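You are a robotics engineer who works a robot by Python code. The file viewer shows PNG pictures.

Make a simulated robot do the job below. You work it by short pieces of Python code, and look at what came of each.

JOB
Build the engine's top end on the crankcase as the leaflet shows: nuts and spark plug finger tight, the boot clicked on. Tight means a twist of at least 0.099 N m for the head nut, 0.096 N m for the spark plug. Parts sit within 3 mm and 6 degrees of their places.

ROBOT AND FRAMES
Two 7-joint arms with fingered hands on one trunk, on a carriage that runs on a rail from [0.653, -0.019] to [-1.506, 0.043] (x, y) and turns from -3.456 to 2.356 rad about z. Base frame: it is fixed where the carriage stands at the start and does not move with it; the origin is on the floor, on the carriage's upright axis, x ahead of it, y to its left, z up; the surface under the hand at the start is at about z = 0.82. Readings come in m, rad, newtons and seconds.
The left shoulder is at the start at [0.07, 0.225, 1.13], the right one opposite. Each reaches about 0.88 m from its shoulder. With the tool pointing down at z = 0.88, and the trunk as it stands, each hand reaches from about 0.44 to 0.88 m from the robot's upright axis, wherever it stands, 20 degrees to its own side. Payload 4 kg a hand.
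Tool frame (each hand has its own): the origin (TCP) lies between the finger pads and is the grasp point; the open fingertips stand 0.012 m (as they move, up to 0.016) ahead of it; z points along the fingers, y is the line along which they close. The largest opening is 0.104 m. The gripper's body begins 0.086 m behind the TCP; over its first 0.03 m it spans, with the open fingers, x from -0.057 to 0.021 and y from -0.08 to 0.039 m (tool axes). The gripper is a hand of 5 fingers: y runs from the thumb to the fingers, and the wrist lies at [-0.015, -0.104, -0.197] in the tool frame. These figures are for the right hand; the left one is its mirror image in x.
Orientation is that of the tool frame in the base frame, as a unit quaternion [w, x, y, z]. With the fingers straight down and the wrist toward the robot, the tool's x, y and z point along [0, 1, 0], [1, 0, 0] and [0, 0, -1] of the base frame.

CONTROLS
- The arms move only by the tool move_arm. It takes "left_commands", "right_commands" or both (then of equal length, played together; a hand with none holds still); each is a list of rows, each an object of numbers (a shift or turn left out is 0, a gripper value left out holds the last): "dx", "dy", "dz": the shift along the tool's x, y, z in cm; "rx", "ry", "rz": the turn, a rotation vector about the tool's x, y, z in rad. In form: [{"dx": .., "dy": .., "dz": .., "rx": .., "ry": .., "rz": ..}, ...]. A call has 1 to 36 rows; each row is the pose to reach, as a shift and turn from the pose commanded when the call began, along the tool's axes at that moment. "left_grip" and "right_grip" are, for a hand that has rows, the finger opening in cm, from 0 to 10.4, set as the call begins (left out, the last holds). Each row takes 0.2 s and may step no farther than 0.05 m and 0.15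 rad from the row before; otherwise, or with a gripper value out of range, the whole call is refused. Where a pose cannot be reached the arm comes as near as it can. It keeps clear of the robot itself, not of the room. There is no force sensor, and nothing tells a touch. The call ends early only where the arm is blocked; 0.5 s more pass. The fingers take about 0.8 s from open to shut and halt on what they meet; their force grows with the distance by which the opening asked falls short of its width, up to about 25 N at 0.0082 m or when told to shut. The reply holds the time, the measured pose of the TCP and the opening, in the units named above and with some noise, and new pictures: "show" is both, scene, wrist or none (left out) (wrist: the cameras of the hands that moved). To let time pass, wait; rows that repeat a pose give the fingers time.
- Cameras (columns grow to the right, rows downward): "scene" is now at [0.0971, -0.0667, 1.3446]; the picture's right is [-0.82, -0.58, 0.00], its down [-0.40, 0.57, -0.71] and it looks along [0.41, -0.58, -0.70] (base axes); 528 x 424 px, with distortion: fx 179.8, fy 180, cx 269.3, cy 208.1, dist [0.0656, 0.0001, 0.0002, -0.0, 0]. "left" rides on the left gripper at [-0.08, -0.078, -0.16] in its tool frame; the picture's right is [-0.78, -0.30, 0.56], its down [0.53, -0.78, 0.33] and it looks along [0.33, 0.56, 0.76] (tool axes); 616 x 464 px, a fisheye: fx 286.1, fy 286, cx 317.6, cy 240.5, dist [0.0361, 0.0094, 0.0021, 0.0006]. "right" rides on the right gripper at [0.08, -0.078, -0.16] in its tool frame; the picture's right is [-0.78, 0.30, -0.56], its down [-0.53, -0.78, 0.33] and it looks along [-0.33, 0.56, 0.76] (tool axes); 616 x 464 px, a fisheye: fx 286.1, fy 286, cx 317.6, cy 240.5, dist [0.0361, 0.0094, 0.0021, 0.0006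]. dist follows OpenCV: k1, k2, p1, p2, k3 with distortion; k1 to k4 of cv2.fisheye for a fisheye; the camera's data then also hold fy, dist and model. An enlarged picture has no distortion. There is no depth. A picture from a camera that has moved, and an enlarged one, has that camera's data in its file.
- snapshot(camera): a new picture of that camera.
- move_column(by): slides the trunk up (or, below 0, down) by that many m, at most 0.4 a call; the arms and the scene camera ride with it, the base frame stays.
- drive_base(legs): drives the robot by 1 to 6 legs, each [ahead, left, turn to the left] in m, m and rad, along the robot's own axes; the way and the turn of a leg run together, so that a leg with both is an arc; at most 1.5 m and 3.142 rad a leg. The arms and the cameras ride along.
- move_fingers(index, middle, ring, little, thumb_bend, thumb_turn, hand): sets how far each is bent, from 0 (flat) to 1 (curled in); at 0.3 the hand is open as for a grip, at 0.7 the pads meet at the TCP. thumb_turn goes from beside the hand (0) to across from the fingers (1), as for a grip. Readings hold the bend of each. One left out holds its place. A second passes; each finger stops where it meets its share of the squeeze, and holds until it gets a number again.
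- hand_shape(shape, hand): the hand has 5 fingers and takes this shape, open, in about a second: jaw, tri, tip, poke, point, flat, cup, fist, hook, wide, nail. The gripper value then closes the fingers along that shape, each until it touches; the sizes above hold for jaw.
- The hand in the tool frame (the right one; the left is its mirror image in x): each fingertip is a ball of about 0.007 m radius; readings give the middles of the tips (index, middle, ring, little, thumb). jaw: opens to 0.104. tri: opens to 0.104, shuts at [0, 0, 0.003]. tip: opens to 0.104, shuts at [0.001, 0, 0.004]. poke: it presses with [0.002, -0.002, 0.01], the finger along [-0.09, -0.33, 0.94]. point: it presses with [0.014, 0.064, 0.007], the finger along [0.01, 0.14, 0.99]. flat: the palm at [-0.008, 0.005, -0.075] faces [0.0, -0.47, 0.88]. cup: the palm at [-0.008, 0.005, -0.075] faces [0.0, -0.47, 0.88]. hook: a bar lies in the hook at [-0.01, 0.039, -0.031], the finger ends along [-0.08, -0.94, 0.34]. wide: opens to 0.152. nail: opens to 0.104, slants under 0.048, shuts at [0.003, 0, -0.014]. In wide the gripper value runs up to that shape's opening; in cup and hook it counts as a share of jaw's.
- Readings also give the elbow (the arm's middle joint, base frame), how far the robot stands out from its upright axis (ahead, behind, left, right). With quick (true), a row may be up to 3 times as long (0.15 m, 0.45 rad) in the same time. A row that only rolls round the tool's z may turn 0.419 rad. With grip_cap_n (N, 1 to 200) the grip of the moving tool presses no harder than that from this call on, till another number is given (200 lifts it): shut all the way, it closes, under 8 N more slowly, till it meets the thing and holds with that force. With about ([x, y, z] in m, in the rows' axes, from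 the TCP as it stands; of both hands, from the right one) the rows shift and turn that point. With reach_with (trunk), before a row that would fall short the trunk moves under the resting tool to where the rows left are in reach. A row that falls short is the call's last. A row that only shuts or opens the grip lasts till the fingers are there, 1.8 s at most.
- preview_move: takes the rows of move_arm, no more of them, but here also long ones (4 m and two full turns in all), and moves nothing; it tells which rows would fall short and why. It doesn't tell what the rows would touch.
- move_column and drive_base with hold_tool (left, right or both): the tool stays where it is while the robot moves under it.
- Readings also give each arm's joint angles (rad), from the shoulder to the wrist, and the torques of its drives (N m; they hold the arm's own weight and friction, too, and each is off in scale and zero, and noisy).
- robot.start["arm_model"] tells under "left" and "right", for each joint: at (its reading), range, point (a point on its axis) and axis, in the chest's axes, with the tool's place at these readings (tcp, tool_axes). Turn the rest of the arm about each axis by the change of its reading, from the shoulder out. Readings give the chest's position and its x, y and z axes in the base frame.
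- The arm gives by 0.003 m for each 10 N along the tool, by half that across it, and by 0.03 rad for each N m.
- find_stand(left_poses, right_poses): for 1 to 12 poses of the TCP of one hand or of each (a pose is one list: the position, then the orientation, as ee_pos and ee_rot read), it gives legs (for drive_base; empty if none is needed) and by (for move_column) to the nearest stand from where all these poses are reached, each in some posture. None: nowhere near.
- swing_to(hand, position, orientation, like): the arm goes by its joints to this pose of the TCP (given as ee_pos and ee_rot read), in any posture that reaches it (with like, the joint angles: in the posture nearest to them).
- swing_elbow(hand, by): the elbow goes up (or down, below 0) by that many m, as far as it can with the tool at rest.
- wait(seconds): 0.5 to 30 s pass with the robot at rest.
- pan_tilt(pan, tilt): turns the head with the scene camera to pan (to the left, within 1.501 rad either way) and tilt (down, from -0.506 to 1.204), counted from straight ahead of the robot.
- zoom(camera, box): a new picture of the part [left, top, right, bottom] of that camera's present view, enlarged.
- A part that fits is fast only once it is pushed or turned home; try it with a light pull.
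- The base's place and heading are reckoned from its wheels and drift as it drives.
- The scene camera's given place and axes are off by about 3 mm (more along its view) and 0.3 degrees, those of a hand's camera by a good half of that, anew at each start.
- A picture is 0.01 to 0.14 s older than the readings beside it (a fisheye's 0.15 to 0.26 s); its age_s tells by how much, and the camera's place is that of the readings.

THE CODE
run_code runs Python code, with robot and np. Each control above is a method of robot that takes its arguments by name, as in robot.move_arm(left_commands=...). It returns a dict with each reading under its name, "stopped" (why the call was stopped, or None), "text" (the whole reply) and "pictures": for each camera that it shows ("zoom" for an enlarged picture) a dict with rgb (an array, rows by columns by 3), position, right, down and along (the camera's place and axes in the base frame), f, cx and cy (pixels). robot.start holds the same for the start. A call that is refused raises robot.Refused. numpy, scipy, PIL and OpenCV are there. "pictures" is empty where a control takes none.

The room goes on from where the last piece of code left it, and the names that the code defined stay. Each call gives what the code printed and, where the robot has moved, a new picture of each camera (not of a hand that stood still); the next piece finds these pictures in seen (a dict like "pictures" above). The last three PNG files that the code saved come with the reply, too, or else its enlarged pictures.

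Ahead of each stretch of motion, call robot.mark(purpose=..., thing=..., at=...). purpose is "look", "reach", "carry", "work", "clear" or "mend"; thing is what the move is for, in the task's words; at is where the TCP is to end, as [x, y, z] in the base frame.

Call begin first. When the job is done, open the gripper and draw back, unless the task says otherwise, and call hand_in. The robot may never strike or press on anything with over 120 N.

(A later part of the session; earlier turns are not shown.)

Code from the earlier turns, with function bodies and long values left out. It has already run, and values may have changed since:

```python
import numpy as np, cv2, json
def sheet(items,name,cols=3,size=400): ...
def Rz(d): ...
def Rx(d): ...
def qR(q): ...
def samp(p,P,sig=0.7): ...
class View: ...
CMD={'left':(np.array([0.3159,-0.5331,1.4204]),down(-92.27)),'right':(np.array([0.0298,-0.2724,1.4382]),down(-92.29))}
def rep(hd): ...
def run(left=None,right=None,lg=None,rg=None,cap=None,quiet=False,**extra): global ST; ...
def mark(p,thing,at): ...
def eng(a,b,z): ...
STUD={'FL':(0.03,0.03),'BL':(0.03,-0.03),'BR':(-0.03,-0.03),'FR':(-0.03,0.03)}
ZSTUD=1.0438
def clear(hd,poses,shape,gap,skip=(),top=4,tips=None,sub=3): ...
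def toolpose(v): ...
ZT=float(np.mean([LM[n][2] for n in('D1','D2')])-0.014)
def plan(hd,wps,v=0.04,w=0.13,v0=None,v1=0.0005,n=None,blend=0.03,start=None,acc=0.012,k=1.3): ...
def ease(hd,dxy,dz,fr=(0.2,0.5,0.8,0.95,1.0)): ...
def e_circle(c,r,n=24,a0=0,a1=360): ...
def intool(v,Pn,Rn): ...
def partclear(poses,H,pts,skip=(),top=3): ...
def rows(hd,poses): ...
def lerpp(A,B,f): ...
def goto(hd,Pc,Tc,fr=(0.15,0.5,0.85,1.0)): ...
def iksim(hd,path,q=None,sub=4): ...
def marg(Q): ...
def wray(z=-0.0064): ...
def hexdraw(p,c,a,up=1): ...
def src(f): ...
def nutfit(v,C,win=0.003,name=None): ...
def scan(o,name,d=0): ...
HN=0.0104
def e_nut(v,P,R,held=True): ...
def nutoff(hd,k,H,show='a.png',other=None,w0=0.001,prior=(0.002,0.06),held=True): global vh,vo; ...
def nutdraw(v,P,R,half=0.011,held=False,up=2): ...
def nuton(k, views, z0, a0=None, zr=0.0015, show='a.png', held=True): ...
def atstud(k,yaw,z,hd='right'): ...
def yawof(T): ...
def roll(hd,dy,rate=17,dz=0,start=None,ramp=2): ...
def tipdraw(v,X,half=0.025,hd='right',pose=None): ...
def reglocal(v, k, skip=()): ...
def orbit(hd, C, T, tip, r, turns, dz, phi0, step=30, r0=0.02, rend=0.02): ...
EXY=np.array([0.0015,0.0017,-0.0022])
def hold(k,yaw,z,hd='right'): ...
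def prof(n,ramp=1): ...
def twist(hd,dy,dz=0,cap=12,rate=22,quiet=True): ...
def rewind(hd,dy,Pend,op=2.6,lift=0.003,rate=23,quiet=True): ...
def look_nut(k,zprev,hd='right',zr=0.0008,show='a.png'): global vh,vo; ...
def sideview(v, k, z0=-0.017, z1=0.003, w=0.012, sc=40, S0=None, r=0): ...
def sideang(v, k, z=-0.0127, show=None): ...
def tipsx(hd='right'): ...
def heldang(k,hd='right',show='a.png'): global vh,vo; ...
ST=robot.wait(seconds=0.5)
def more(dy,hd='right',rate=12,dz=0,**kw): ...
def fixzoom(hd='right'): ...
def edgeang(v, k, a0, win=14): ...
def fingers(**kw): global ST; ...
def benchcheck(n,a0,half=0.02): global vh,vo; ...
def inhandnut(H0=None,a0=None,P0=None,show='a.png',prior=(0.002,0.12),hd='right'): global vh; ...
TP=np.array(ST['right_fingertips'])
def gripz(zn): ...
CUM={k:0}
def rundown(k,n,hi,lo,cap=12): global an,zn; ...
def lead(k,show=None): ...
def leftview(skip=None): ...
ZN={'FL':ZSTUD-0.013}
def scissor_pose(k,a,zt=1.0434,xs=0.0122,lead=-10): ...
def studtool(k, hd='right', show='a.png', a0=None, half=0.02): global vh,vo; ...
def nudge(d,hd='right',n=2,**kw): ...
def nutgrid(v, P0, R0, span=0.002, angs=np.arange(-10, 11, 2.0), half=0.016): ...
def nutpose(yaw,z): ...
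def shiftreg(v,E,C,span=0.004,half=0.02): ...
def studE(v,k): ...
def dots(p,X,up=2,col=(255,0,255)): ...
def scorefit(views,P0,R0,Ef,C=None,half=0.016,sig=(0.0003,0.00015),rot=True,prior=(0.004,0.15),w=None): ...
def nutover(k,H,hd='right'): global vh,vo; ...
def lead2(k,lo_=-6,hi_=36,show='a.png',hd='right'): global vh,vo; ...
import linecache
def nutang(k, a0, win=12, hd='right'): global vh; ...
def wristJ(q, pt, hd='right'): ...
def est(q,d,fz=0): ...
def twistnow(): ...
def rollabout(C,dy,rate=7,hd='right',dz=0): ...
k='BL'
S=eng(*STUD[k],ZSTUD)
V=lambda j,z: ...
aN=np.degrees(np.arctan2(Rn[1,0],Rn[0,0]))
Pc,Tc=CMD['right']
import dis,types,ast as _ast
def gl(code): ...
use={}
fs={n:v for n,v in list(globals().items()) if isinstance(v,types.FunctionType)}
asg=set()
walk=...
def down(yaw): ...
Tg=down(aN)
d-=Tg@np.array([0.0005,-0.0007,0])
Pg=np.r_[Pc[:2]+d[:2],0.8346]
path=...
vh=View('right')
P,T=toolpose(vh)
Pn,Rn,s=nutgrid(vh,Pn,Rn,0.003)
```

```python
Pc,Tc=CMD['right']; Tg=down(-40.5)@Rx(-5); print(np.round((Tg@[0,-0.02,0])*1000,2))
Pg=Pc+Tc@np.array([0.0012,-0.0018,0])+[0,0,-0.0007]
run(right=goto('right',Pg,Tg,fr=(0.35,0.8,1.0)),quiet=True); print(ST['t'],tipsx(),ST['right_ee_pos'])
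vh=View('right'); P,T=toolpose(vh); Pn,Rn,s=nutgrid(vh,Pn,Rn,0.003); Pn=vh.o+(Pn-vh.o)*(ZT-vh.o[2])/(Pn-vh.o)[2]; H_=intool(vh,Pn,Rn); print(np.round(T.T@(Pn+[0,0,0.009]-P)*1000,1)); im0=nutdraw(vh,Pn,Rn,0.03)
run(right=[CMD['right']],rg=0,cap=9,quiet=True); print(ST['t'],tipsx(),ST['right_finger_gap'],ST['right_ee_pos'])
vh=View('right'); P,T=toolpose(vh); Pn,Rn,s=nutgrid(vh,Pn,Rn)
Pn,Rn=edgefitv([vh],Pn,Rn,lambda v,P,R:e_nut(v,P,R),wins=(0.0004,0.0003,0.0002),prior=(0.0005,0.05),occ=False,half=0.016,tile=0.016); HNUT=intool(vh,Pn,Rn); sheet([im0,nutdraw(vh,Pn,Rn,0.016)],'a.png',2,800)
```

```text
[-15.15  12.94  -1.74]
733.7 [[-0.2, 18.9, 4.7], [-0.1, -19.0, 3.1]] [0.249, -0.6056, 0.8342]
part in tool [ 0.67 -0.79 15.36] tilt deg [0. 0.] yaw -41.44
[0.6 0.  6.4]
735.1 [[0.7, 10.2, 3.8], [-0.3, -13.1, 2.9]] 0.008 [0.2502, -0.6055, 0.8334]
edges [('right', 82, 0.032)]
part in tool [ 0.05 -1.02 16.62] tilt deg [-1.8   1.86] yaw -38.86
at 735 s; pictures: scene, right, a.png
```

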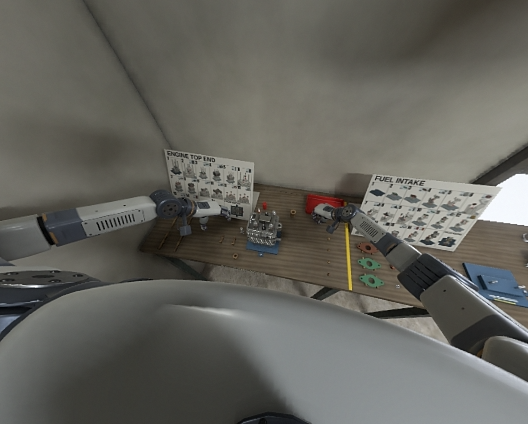

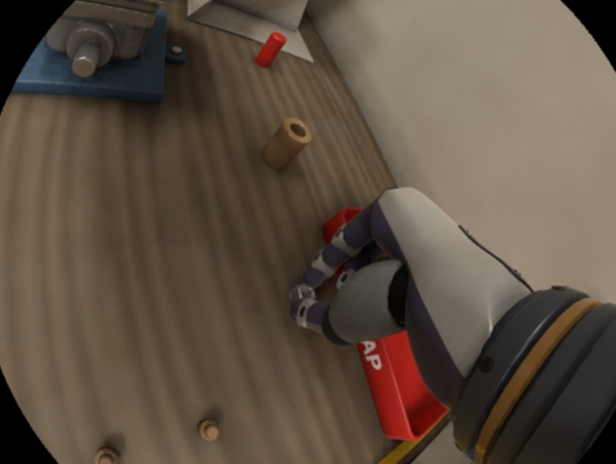

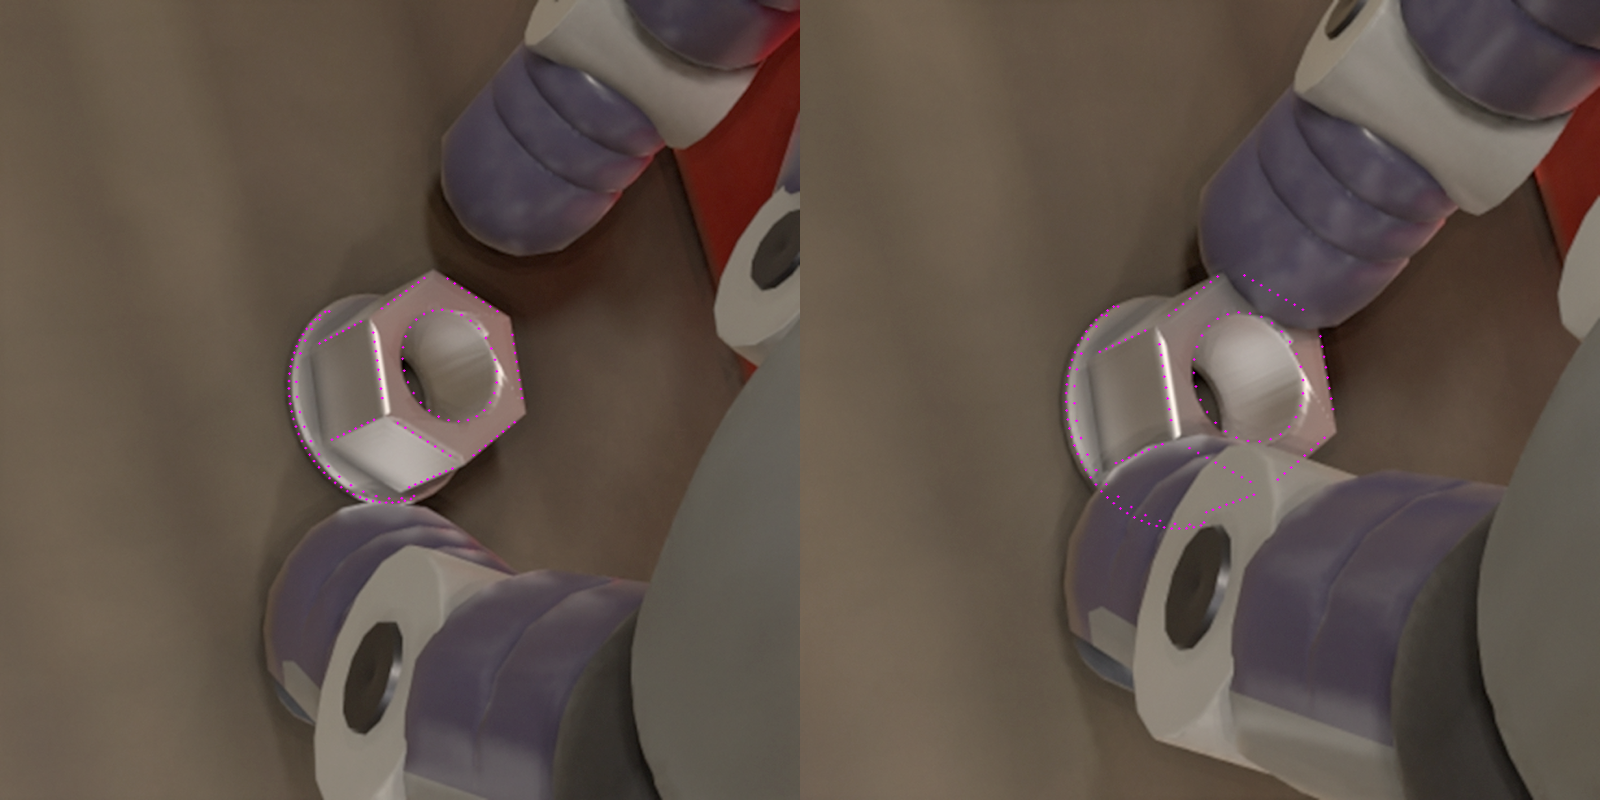

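```python
Pc,Tc=CMD['right']; Tg=down(-40)@Rx(-2.5); Pg=Pc+[0,0,-0.0017]
run(right=[(Pc,Tc)]+goto('right',Pg,Tg,fr=(0.4,0.85,1.0)),rg=1.7,cap=200,quiet=True); print(ST['t'],tipsx(),ST['right_ee_pos'],ST['chest position'])
vh=View('right'); P,T=toolpose(vh); Pn,Rn,s=nutgrid(vh,Pn,Rz(-40),0.003)
Pq,Rq=edgefitv([vh],Pn,Rn,lambda v,P,R:e_nut(v,P,R,False),wins=(0.0005,0.0003,0.0002,0.0002),prior=(0.004,[0.002,0.002,0.05]),occ=False,half=0.016,tile=0.016); print('free depth'); intool(vh,Pq,Rq)
Pn=vh.o+(Pn-vh.o)*(ZT-vh.o[2])/(Pn-vh.o)[2]; H_=intool(vh,Pn,Rn); sheet([nutdraw(vh,Pq,Rq,0.016)],'a.png',1,800)
```

```text
737.0 [[-0.7, 13.6, 3.7], [0.1, -15.6, 3.2]] [0.251, -0.6073, 0.8323] [0.4, -0.0101, 1.4374]
edges [('right', 146, 0.045)]
free depth
part in tool [ 0.57 -1.34 15.05] tilt deg [-1.42  1.54] yaw -37.24
part in tool [ 1.15 -2.23 13.83] tilt deg [0. 0.] yaw -38.0
at 737 s; pictures: scene, right, a.png
```

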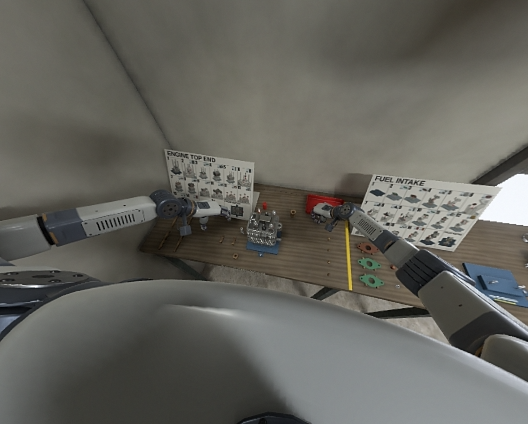

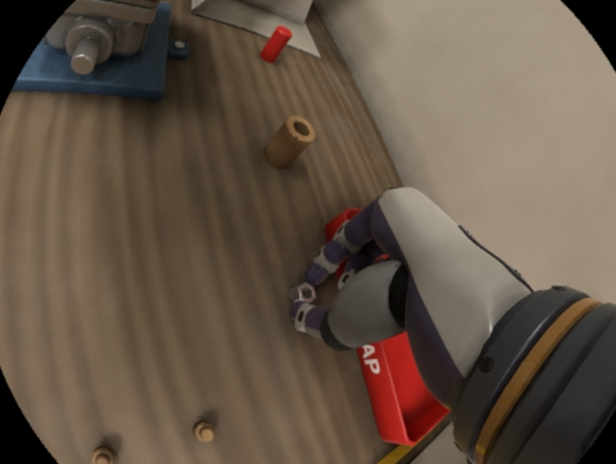

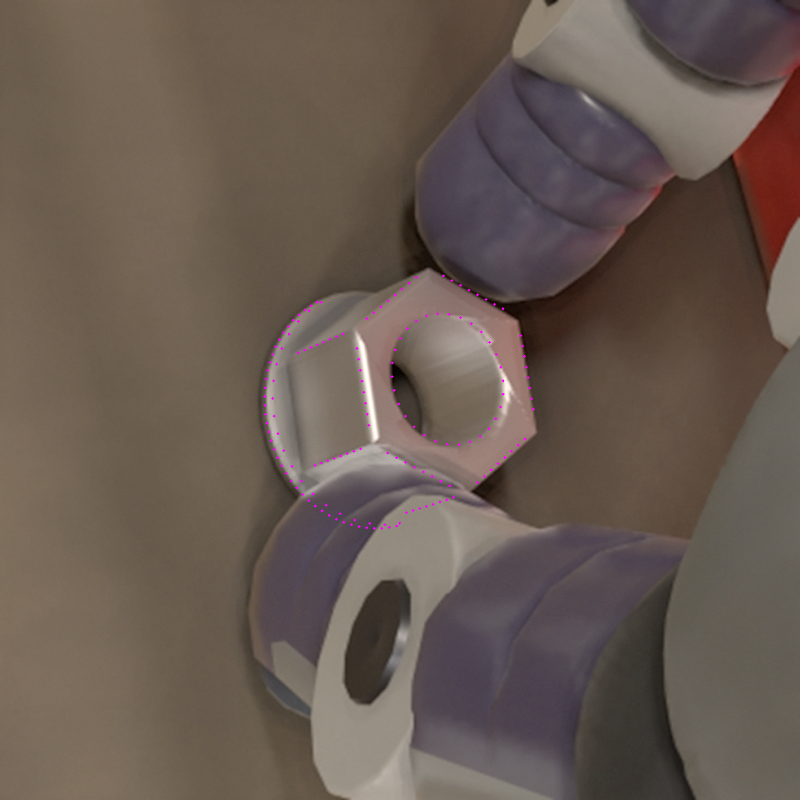

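```python
def heldfit(H,name='a.png',span=0.002):
    global vh
    vh=View('right'); P,T=toolpose(vh); Pn,Rn,s=nutgrid(vh,P+T@H[0],T@H[1],span)
    Pn,Rn=edgefitv([vh],Pn,Rn,lambda v,P,R:e_nut(v,P,R),wins=(0.0004,0.0003,0.0002),prior=(0.0005,0.05),occ=False,half=0.016,tile=0.016); H=intool(vh,Pn,Rn); print('score',s); return H,nutdraw(vh,Pn,Rn,0.016)
run(right=[CMD['right']],rg=0,cap=6,quiet=True); print(ST['t'],tipsx(),ST['right_finger_gap'],ST['right_ee_pos'])
H1,im0=heldfit((T.T@(Pq-P),T.T@Rq))
mark('carry','head nut',S+[0,0,0.006])
run(right=ease('right',[0,0],0.009,fr=(0.25,0.6,1.0)),quiet=True); print(ST['t'],tipsx(),ST['right_finger_gap'],ST['right_ee_pos'])
HNUT,im1=heldfit(H1); sheet([im0,im1],'a.png',2,800)
```

```text
738.2 [[1.5, 9.7, 3.6], [-0.4, -13.0, 1.8]] 0.0099 [0.2494, -0.6052, 0.8331]
edges [('right', 92, 0.041)]
part in tool [ 0.68 -1.52 14.07] tilt deg [-1.98  1.64] yaw -35.55
score 0.37
739.2 [[1.5, 9.7, 3.6], [-0.5, -12.6, 3.5]] 0.0089 [0.2503, -0.6044, 0.8377]
edges [('right', 92, 0.044)]
part in tool [ 1.77 -3.02 11.72] tilt deg [-0.77  0.45] yaw -36.39
score 0.385
at 739 s; pictures: scene, right, a.png
```

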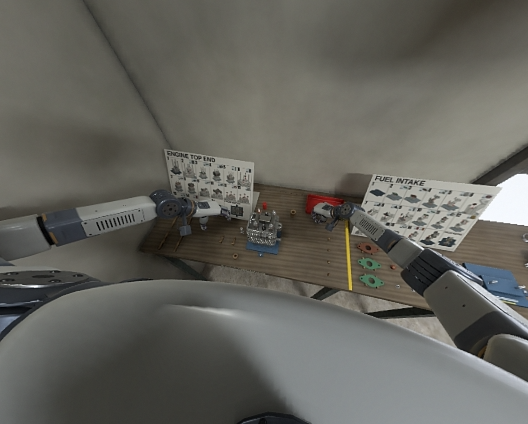

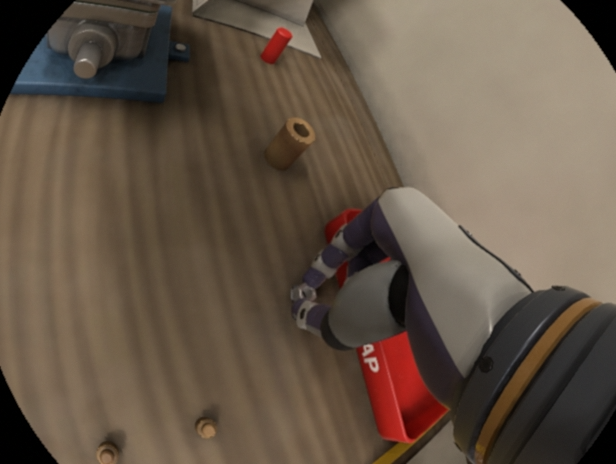

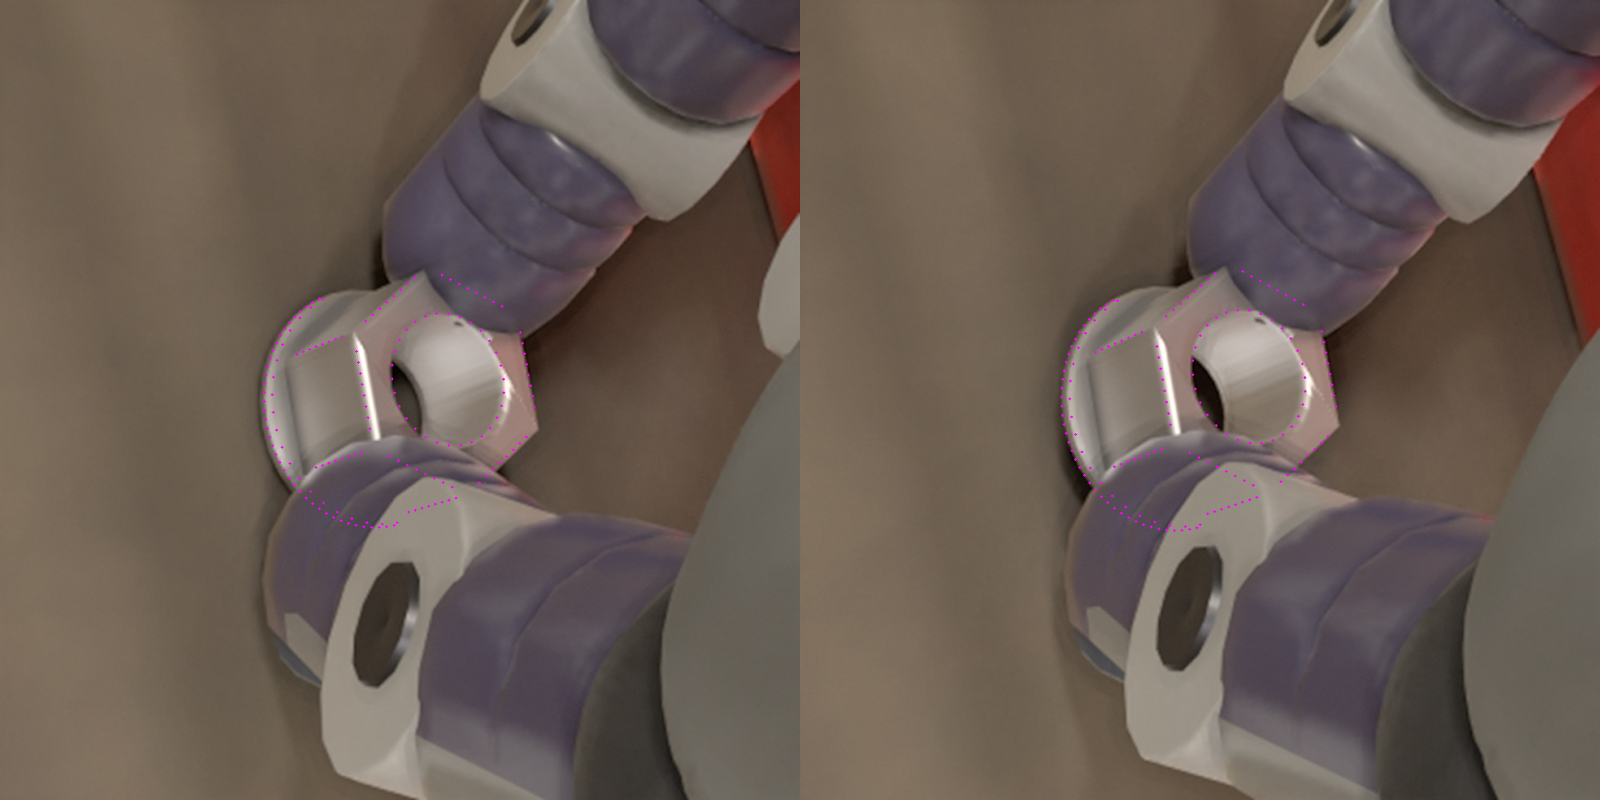

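```python
run(right=ease('right',[0.001,0.003],0.022,fr=(0.15,0.45,0.8,1.0)),quiet=True); print(ST['t'],tipsx(),ST['right_finger_gap'],ST['right_ee_pos'])
HNUT,im2=heldfit((np.array([0.0008,-0.0018,0.0137]),HNUT[1])); sheet([im1,im2],'a.png',2,800)
```

```text
740.3 [[1.5, 9.7, 3.6], [-0.5, -12.6, 3.5]] 0.0089 [0.2521, -0.6028, 0.8608]
edges [('right', 89, 0.053)]
part in tool [ 0.74 -1.71 13.7 ] tilt deg [-1.13  1.7 ] yaw -39.11
score 0.319
at 740 s; pictures: scene, right, a.png
```

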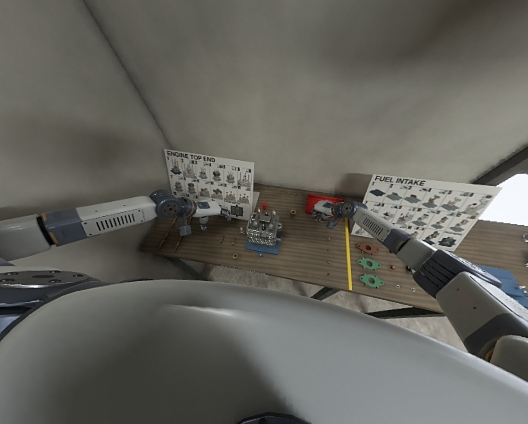

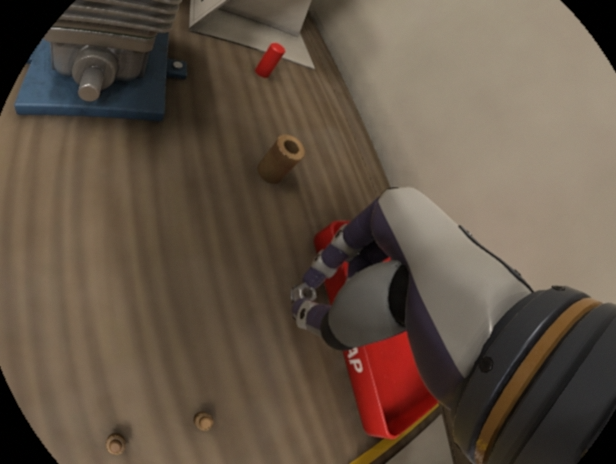

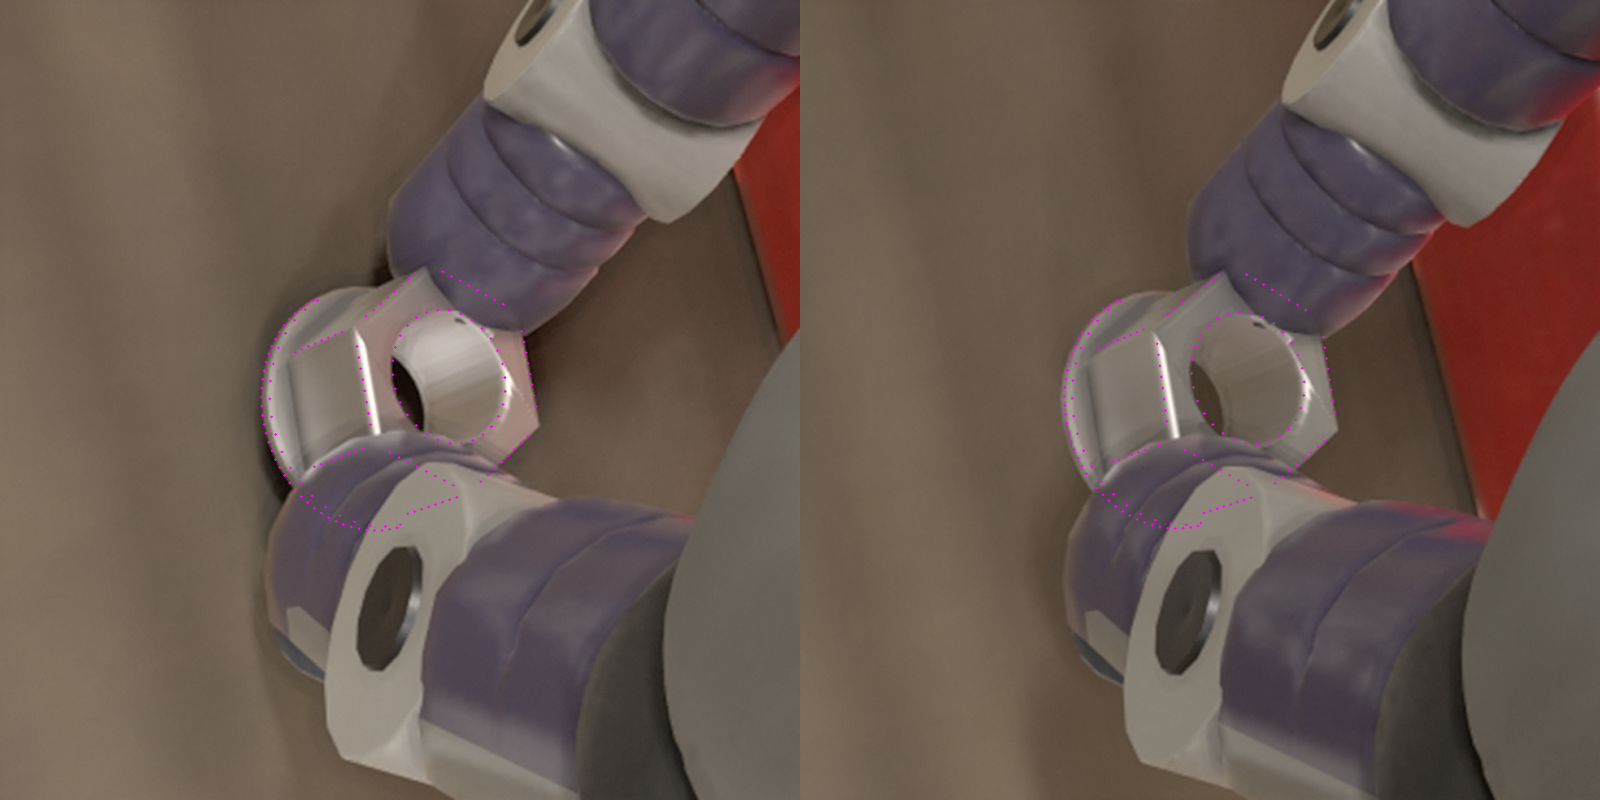

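```python
print(np.round(HNUT[1][:,2],3)); HNUT=(HNUT[0],HNUT[1])
Tq=down(-47); Pe=S+[0,0,0.006]-Tq@HNUT[0]-EXY; P,T=CMD['right']
wps=[(P+[0.004,0.012,0.06],T,0.04),(np.r_[0.33,-0.555,1.04],Tq,0.08),(np.r_[0.42,-0.52,1.098],Tq,0.04),(Pe+[-0.004,0,0.024],Tq,0.018),(Pe,Tq)]
path=plan('right',wps,v=0.04,w=0.14,v0=0.006)
Q,wv=iksim('right',path); print(len(path),wv,marg(Q),clear('right',path[2:],'tip',0.009,tips=TP), partclear(path[2:],HNUT,np.array([[0,0,0],[.008,0,0],[-.008,0,0],[0,.008,0],[0,-.008,0]])))
run(right=path+[path[-1]]); print(tipsx()); Pn,Rn,Hn=nutover(k,HNUT)
```

```text
[ 0.01   0.009 -1.   ]
15 0.0 [1.89 0.56 1.25 0.72 1.43 0.79 2.31] [(12.5, 'studBL', 'thumb'), (24.8, 'bridge', 'thumb'), (25.5, 'railL', 'f0'), (26.9, 'adjust', 'thumb')] [(8.2, 'studBL'), (22.7, 'railL'), (23.0, 'bridge')]
t 743.6
right at [ 0.514  -0.4959  1.0634] err mm [ 0.5  1.6 -2.7] rot mrad [3.7 1.5 3.1] gap 0.0093 q [0.876, 0.157, -1.312, 1.655, 0.538, -1.18, 0.606] elbow [0.1271, -0.3355, 1.2255] chest z 1.4378
  > right joints allow a turn about the tool's z of: [1.222, -2.094]
[[1.5, 9.7, 3.6], [-0.2, -12.4, 1.8]]
left shift [-0.52  0.28  0.42] 0.399
right [ 0.5   0.08 -0.06] 0.329
left [-0.07  0.31 -0.4 ] 0.333
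rays [0.74 0.53 6.3 ]
part in tool [ 1.3  -1.84 14.  ] tilt deg [ 0.74 -1.08] yaw -44.72
OFFSET [0.69 0.62 6.08] 0.328
at 744 s; pictures: scene, right, a.png
```

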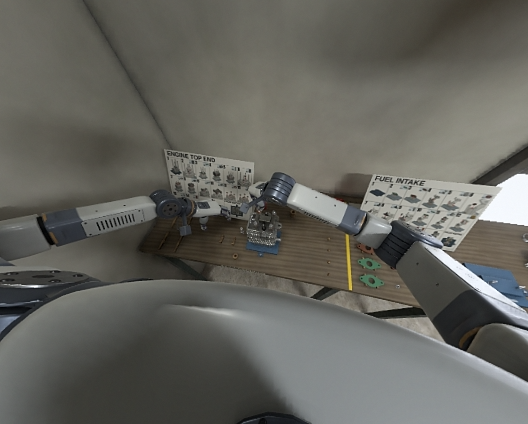

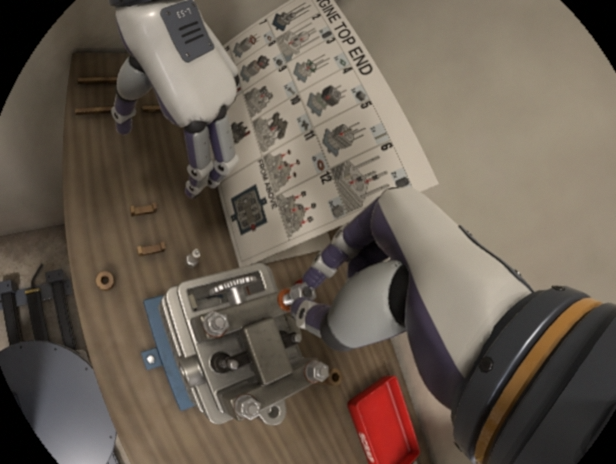

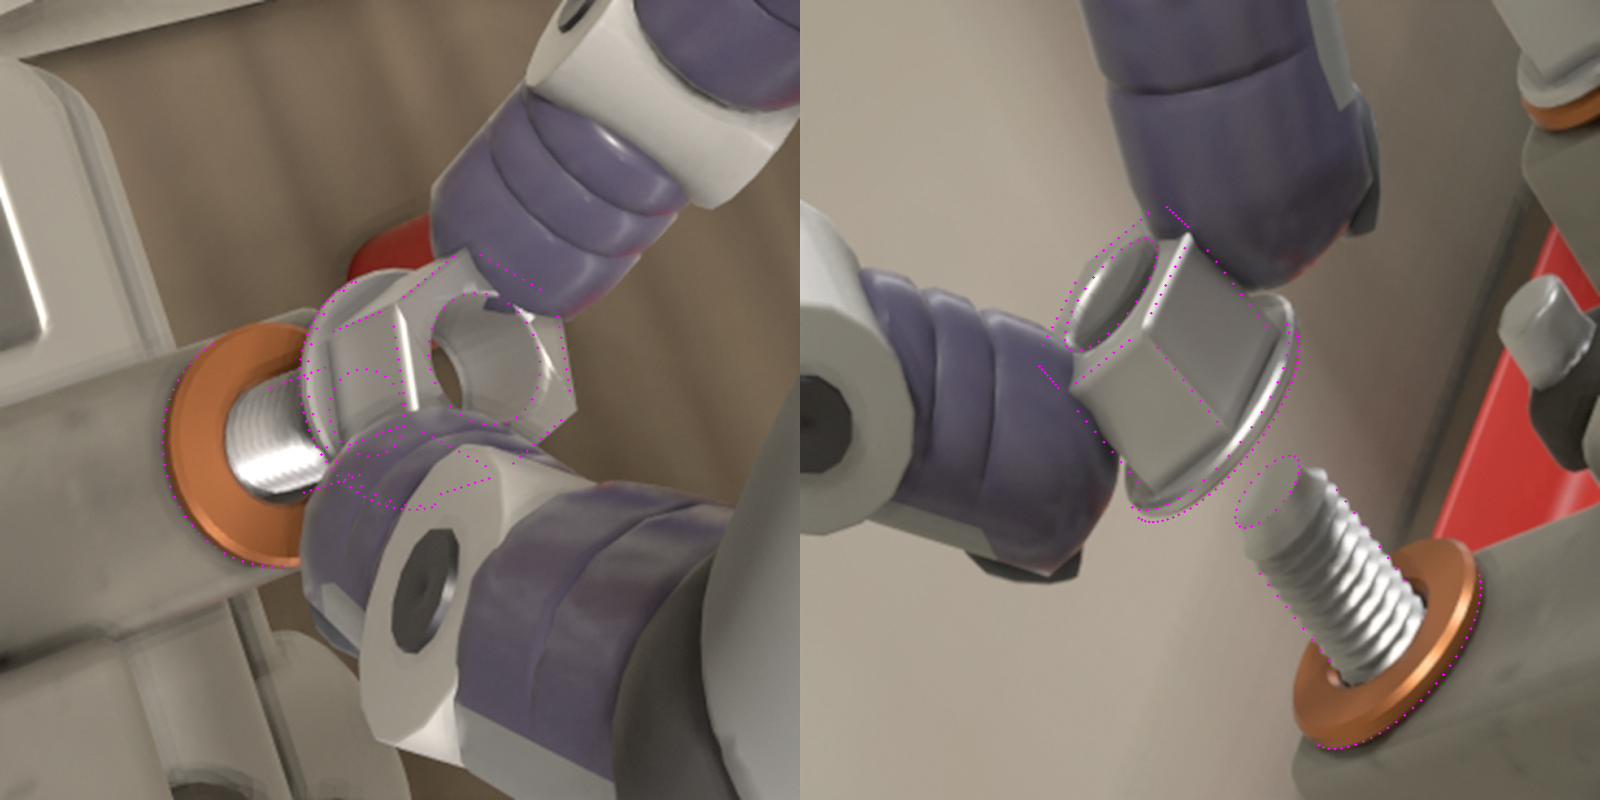

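```python
hi,lo=64,-121
run(right=ease('right',[-0.0005,-0.00045],-0.0138,fr=(0.15,0.36,0.55,0.72,0.87,0.96,1.0)))
print(tipsx()); HNUT=Hn; vo=leftview(); Pk,ak=nuton(k,[vo],ZSTUD-0.0075,a0=-45,zr=0.002,show=None); vh=View('right'); P,T=toolpose(vh)
sheet([nutdraw(vh,P+T@HNUT[0],T@HNUT[1],0.016),sideview(vo,k,z0=-0.018,z1=0.012,w=0.015,r=0.008,sc=27)],'a.png',2,800)
```

```text
t 745.2
right at [ 0.5141 -0.4961  1.0499] err mm [ 1.1  1.9 -2.4] rot mrad [3.7 1.5 3.1] gap 0.0079 q [0.857, 0.157, -1.323, 1.632, 0.522, -1.15, 0.6] elbow [0.1304, -0.3282, 1.2193] chest z 1.4377
  > right joints allow a turn about the tool's z of: [1.222, -2.094]
[[1.5, 9.7, 3.6], [-0.3, -13.8, 2.8]]
nut BL grid 0.307 -47.0 -6.7 fit [-0.54 -0.81 -7.11] angle 15.6 tilt [-0.2  0. ]
at 745 s; pictures: scene, right, a.png
```

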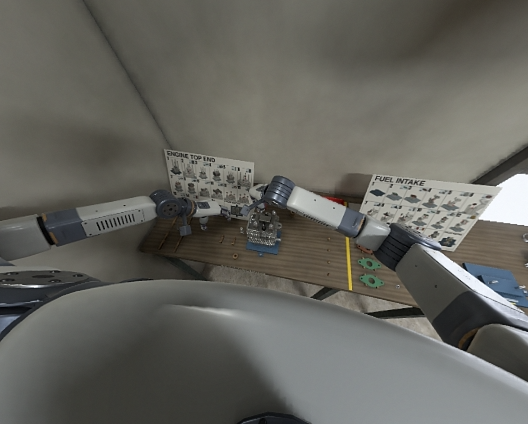

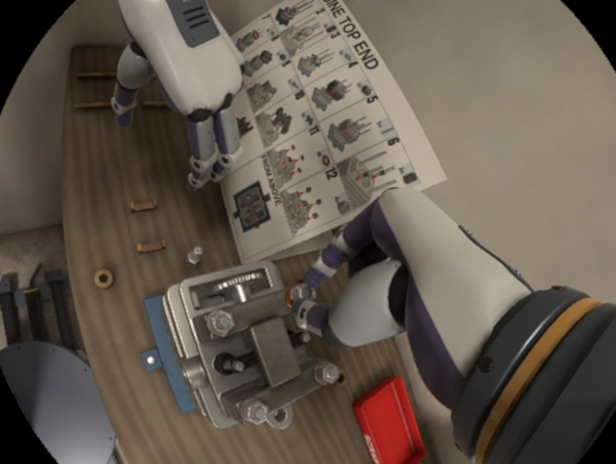

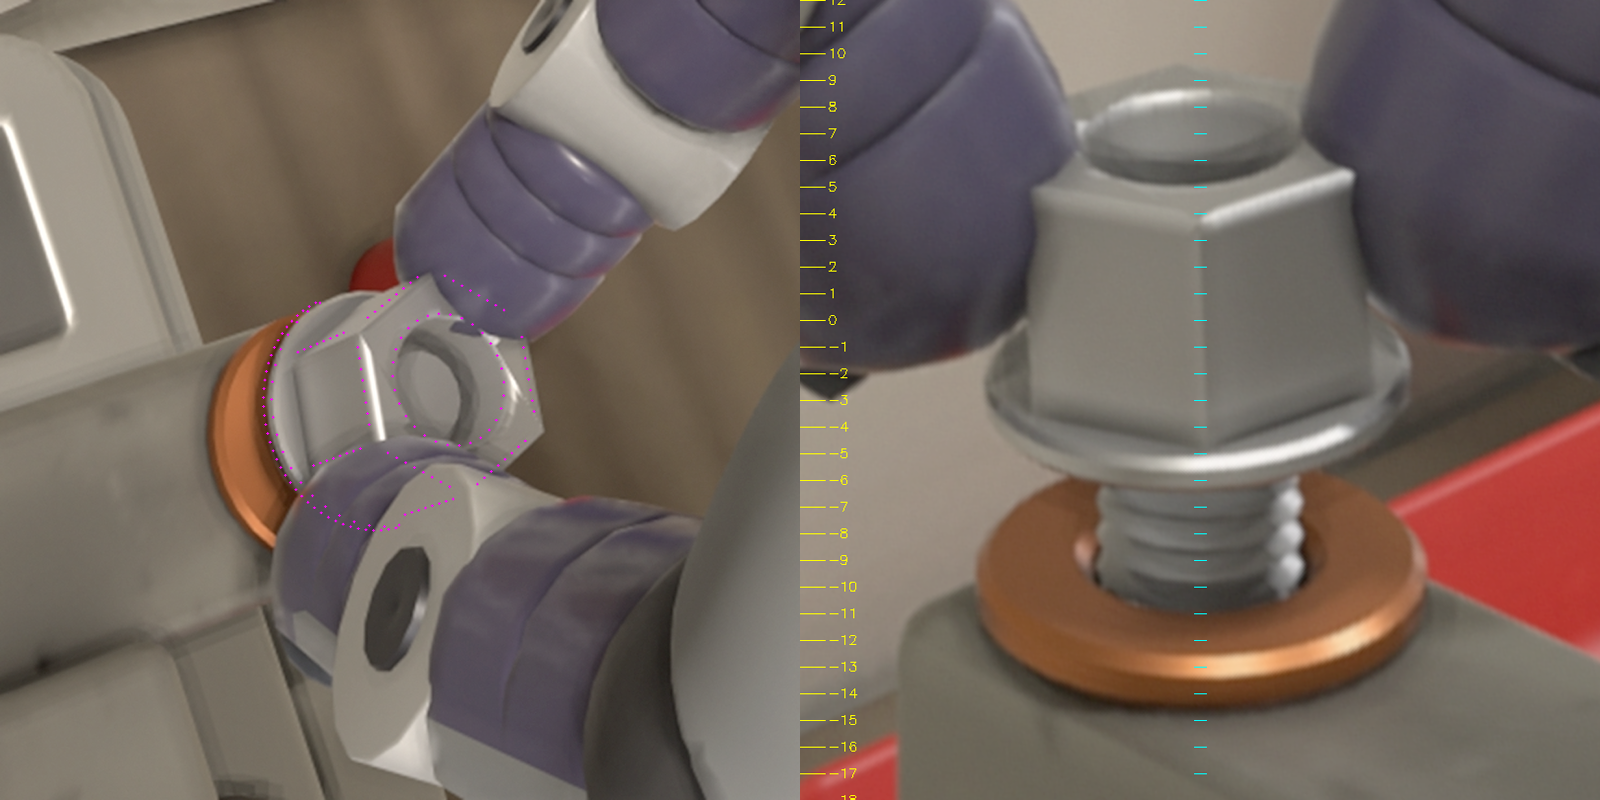

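```python
def nutz(k,z0,a0,win=14,zr=0.0012):
    # angle, and height against the stud's tip, by the hand camera
    global vh
    vh=View('right'); S0=eng(*STUD[k],ZSTUD); Pk=np.r_[S0[:2],z0]; Pn,Rn,s=nutgrid(vh,Pk,Rz(a0),0.003,np.arange(-win,win+.1,2.))
    Pn,Rn=edgefitv([vh],Pn,Rn,lambda v,P,R:e_nut(v,P,R,False),wins=(0.0005,0.0003,0.0002),prior=([0.001,0.001,0.0002],[0.002,0.002,0.1]),occ=False,half=0.016,tile=0.016,verbose=False)
    a=np.degrees(np.arctan2(Rn[1,0],Rn[0,0])); p=vh.look(Pn+[0,0,0.006],0.016); zs=np.arange(-zr,zr+1e-9,0.00005); sc=[]
    for dz in zs:
        E=e_circle(Pn+[0,0,ZSTUD-z0-dz],0.0029,40); X=np.array([e[0] for e in E]); Tn=np.array([e[1] for e in E]); d=X-vh.o; d/=np.linalg.norm(d,axis=1)[:,None]; nn=np.cross(d,Tn); nn/=np.linalg.norm(nn,axis=1)[:,None]
        A=samp(p,X+nn*0.00012,0.8); B=samp(p,X-nn*0.00012,0.8); sc.append(np.sqrt(np.linalg.norm(A-B,axis=-1)/(A.mean(-1)+B.mean(-1)+60)).mean())
    z=z0+zs[int(np.argmax(sc))]; P,T=toolpose(vh); print('   angle',round(a%60,1),'height by stud tip',round((z-ZSTUD)*1000,2),'scores',s,round(float(max(sc)),2),'nut in tool',np.round(T.T@(Pn+[0,0,HN]-P)*1000,1))
    vh.last=dots(p,np.r_[Pn+np.array([e[0] for e in e_nut(vh,Pn,Rn,False)])@Rn.T,np.array([e[0] for e in e_circle(Pn+[0,0,ZSTUD-z],0.0029,40)])]); return z,a
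def both2():
    global vo
    vo=leftview(); sheet([vh.last,sideview(vo,k,z0=-0.018,z1=0.012,w=0.015,r=0.008,sc=27)],'a.png',2,800)
mark('work','head nut',CMD['right'][0]+EXY); zn=ZSTUD-0.0083; ZN[k]=zn
ok=twist('right',lo-yawof(CMD['right'][1]),dz=-0.0018,cap=6,rate=20)
if ok:
    rewind('right',hi-lo,hold(k,hi,gripz(zn-0.0003))[0],op=2.4,lift=0.0015); z1,a1=nutz(k,zn-0.0002,hi); both2()
```

```text
twist to -121 t 746.9 gap 0.0091 tips [[1.5, 9.7, 3.6], [-1.4, -14.3, 3.5]] tq [-0.3, 0.11, 0.09]
back to 64 t 750.4
   angle 7.0 height by stud tip -8.65 scores 0.384 0.36 nut in tool [ 2.4 -2.5 -0.3]
at 750 s; pictures: scene, right, a.png
```

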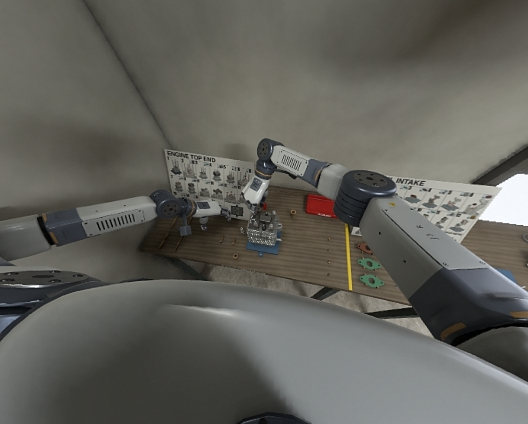

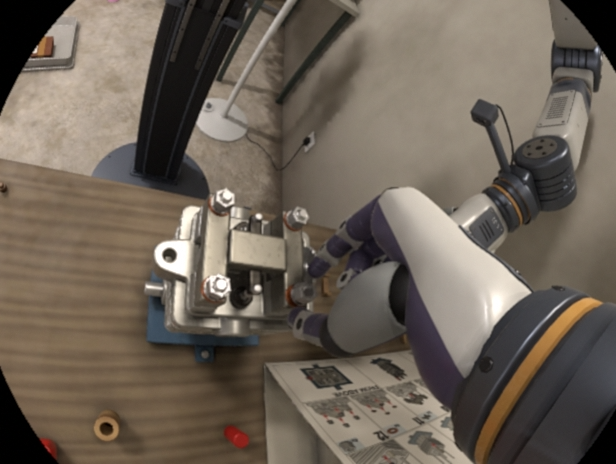

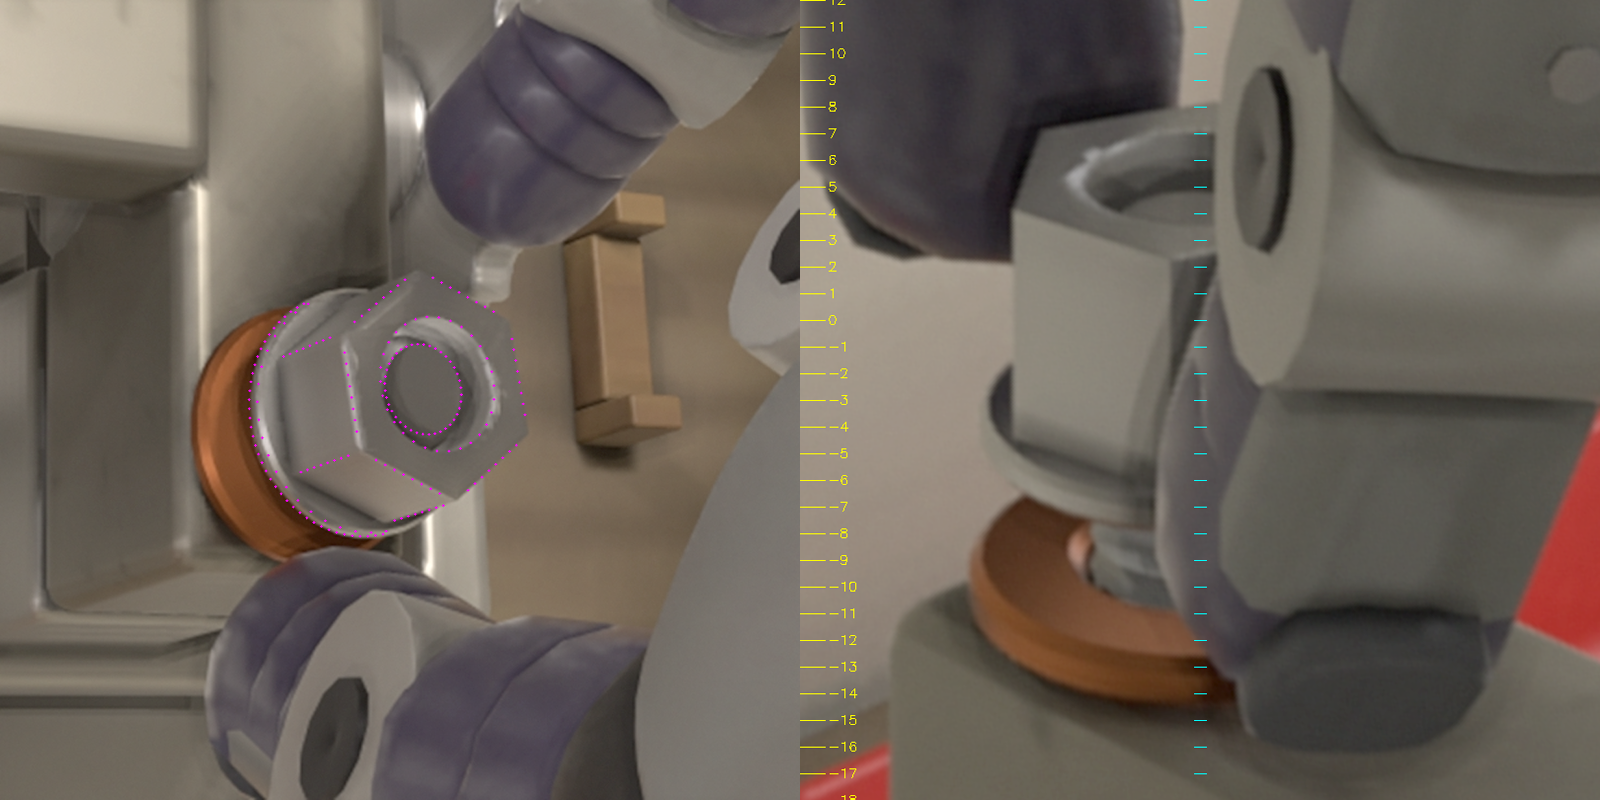

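```python
zn,an=z1,a1; CUM[k]=68.
def rundown2(k,n,hi,lo,cap=11):
    global zn,an
    for i in range(n):
        y=yawof(CMD['right'][1]); mark('work','head nut',CMD['right'][0]+EXY); dz=gripz(zn-0.0006)-gripz(zn)
        if not twist('right',lo-y,dz=dz,cap=cap): return False
        tp=np.array(tipsx()); d=np.linalg.norm(tp[0]-tp[1])
        if d<18.5 or abs(tp[0,0]-tp[1,0])>5.5: print('grip not clean',round(d,1)); return False
        if not rewind('right',hi-lo,hold(k,hi,gripz(zn-0.0006))[0],op=2.4,lift=0.0015): return False
        z1,a1=nutz(k,zn-0.000625,hi,zr=0.0007); tr=(y-lo-5); tr+=((an-tr-a1+30)%60-30); CUM[k]+=tr; print('    turned',round(tr),'in all',round(CUM[k]),'sank',round((zn-z1)*1000,2))
        zn,an=0.5*(z1+zn-tr/360*0.00125),a1
        if abs((an-hi+30)%60-30)>13: print('flats off'); return False
    return True
print(rundown2(k,4,hi,lo),(zn-ZSTUD)*1000); both2()
```

```text
twist to -121 t 754.0 gap 0.01 tips [[0.6, 10.1, 3.8], [-1.0, -12.6, 2.9]] tq [-0.73, 0.36, 0.23]
back to 64 t 757.8
   angle 7.1 height by stud tip -9.23 scores 0.366 0.4 nut in tool [ 1.2 -3.   0.1]
    turned 180 in all 248 sank 0.57
twist to -121 t 761.5 gap 0.0094 tips [[1.7, 10.5, 4.5], [-1.2, -11.9, 2.6]] tq [-0.27, 0.06, 0.07]
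back to 64 t 765.6
   angle 5.4 height by stud tip -9.77 scores 0.4 0.37 nut in tool [ 0.9 -0.9 -0.3]
    turned 182 in all 430 sank 0.53
twist to -121 t 769.4 gap 0.0078 tips [[0.9, 10.7, 3.8], [-0.8, -10.7, 3.4]] tq [-0.78, 0.29, 0.31]
back to 64 t 773.1
   angle 6.4 height by stud tip -10.5 scores 0.396 0.33 nut in tool [ 2.2 -3.1  0.3]
    turned 179 in all 609 sank 0.68
twist to -121 t 776.4 gap 0.0052 tips [[0.7, 10.6, 4.0], [-0.1, -13.4, 3.6]] tq [-0.37, 0.27, 0.13]
back to 64 t 780.1
   angle 3.4 height by stud tip -11.0 scores 0.422 0.36 nut in tool [ 1.6 -2.4 -0.3]
    turned 183 in all 792 sank 0.53
True -11.05629556870924
at 780 s; pictures: scene, a.png
```

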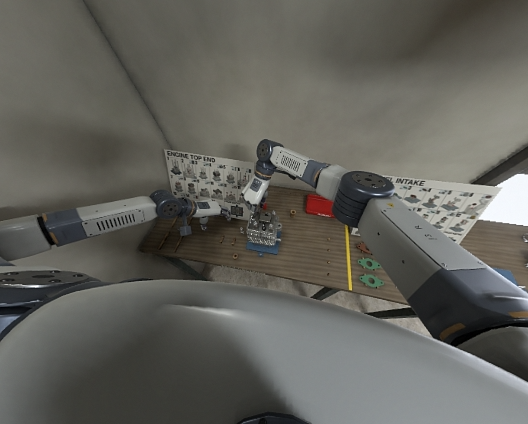

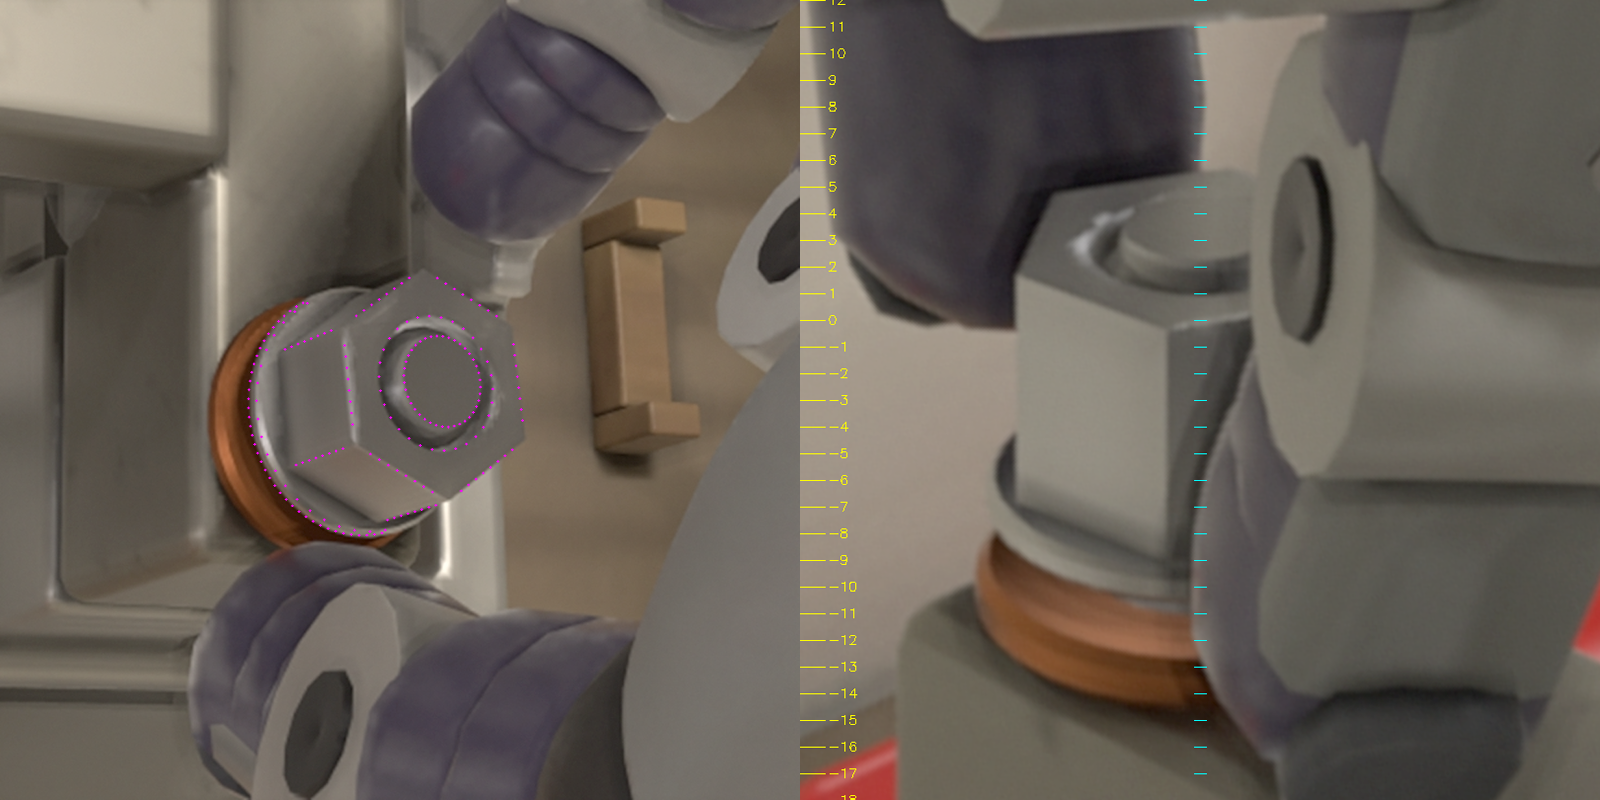

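```python
rep('right'); print(toolpose(vh)[0], gripz(zn))
def gripz(zn): return max(zn+HN+0.0024,1.0458)
print(rundown2(k,3,hi,lo),(zn-ZSTUD)*1000); both2(); rep('right')
```

```text
right at [ 0.5146 -0.4944  1.0455] err mm [ 1.8  1.4 -2.6] rot mrad [ 3.  -4.8  2.1] gap 0.0247 q [1.208, -0.23, -1.583, 0.641, 1.925, -1.527, -1.913] elbow [0.26, -0.3824, 1.3222] chest z 1.4384
[ 0.5151 -0.4952  1.0454] 1.0459659810225062
twist to -121 t 783.9 gap 0.0082 tips [[0.7, 11.7, 4.1], [-0.7, -10.5, 2.8]] tq [-0.85, 0.42, 0.35]
back to 64 t 787.6
   angle 4.0 height by stud tip -11.68 scores 0.402 0.35 nut in tool [ 2.9 -3.2  0.5]
    turned 179 in all 971 sank 0.63
twist to -121 t 791.0 gap 0.0067 tips [[0.3, 10.5, 4.4], [0.8, -11.8, 3.1]] tq [-0.59, 0.37, 0.23]
back to 64 t 794.7
   angle 5.4 height by stud tip -12.26 scores 0.408 0.3 nut in tool [ 2.  -2.7  1.1]
    turned 179 in all 1150 sank 0.57
twist to -121 t 798.4 gap 0.0079 tips [[1.9, 9.7, 3.9], [-1.4, -12.8, 3.2]] tq [-0.69, 0.4, 0.26]
back to 64 t 802.3
   angle 7.3 height by stud tip -12.6 scores 0.393 0.23 nut in tool [ 1.  -1.7  3.8]
    turned 178 in all 1328 sank 0.33
True -12.749611520345594
right at [ 0.5146 -0.4943  1.0452] err mm [ 1.8  1.5 -2.8] rot mrad [ 4.9 -5.2 -4.2] gap 0.0235 q [1.201, -0.229, -1.564, 0.648, 1.906, -1.531, -1.902] elbow [0.2576, -0.3793, 1.3208] chest z 1.4369
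at 802 s; pictures: scene, a.png
```

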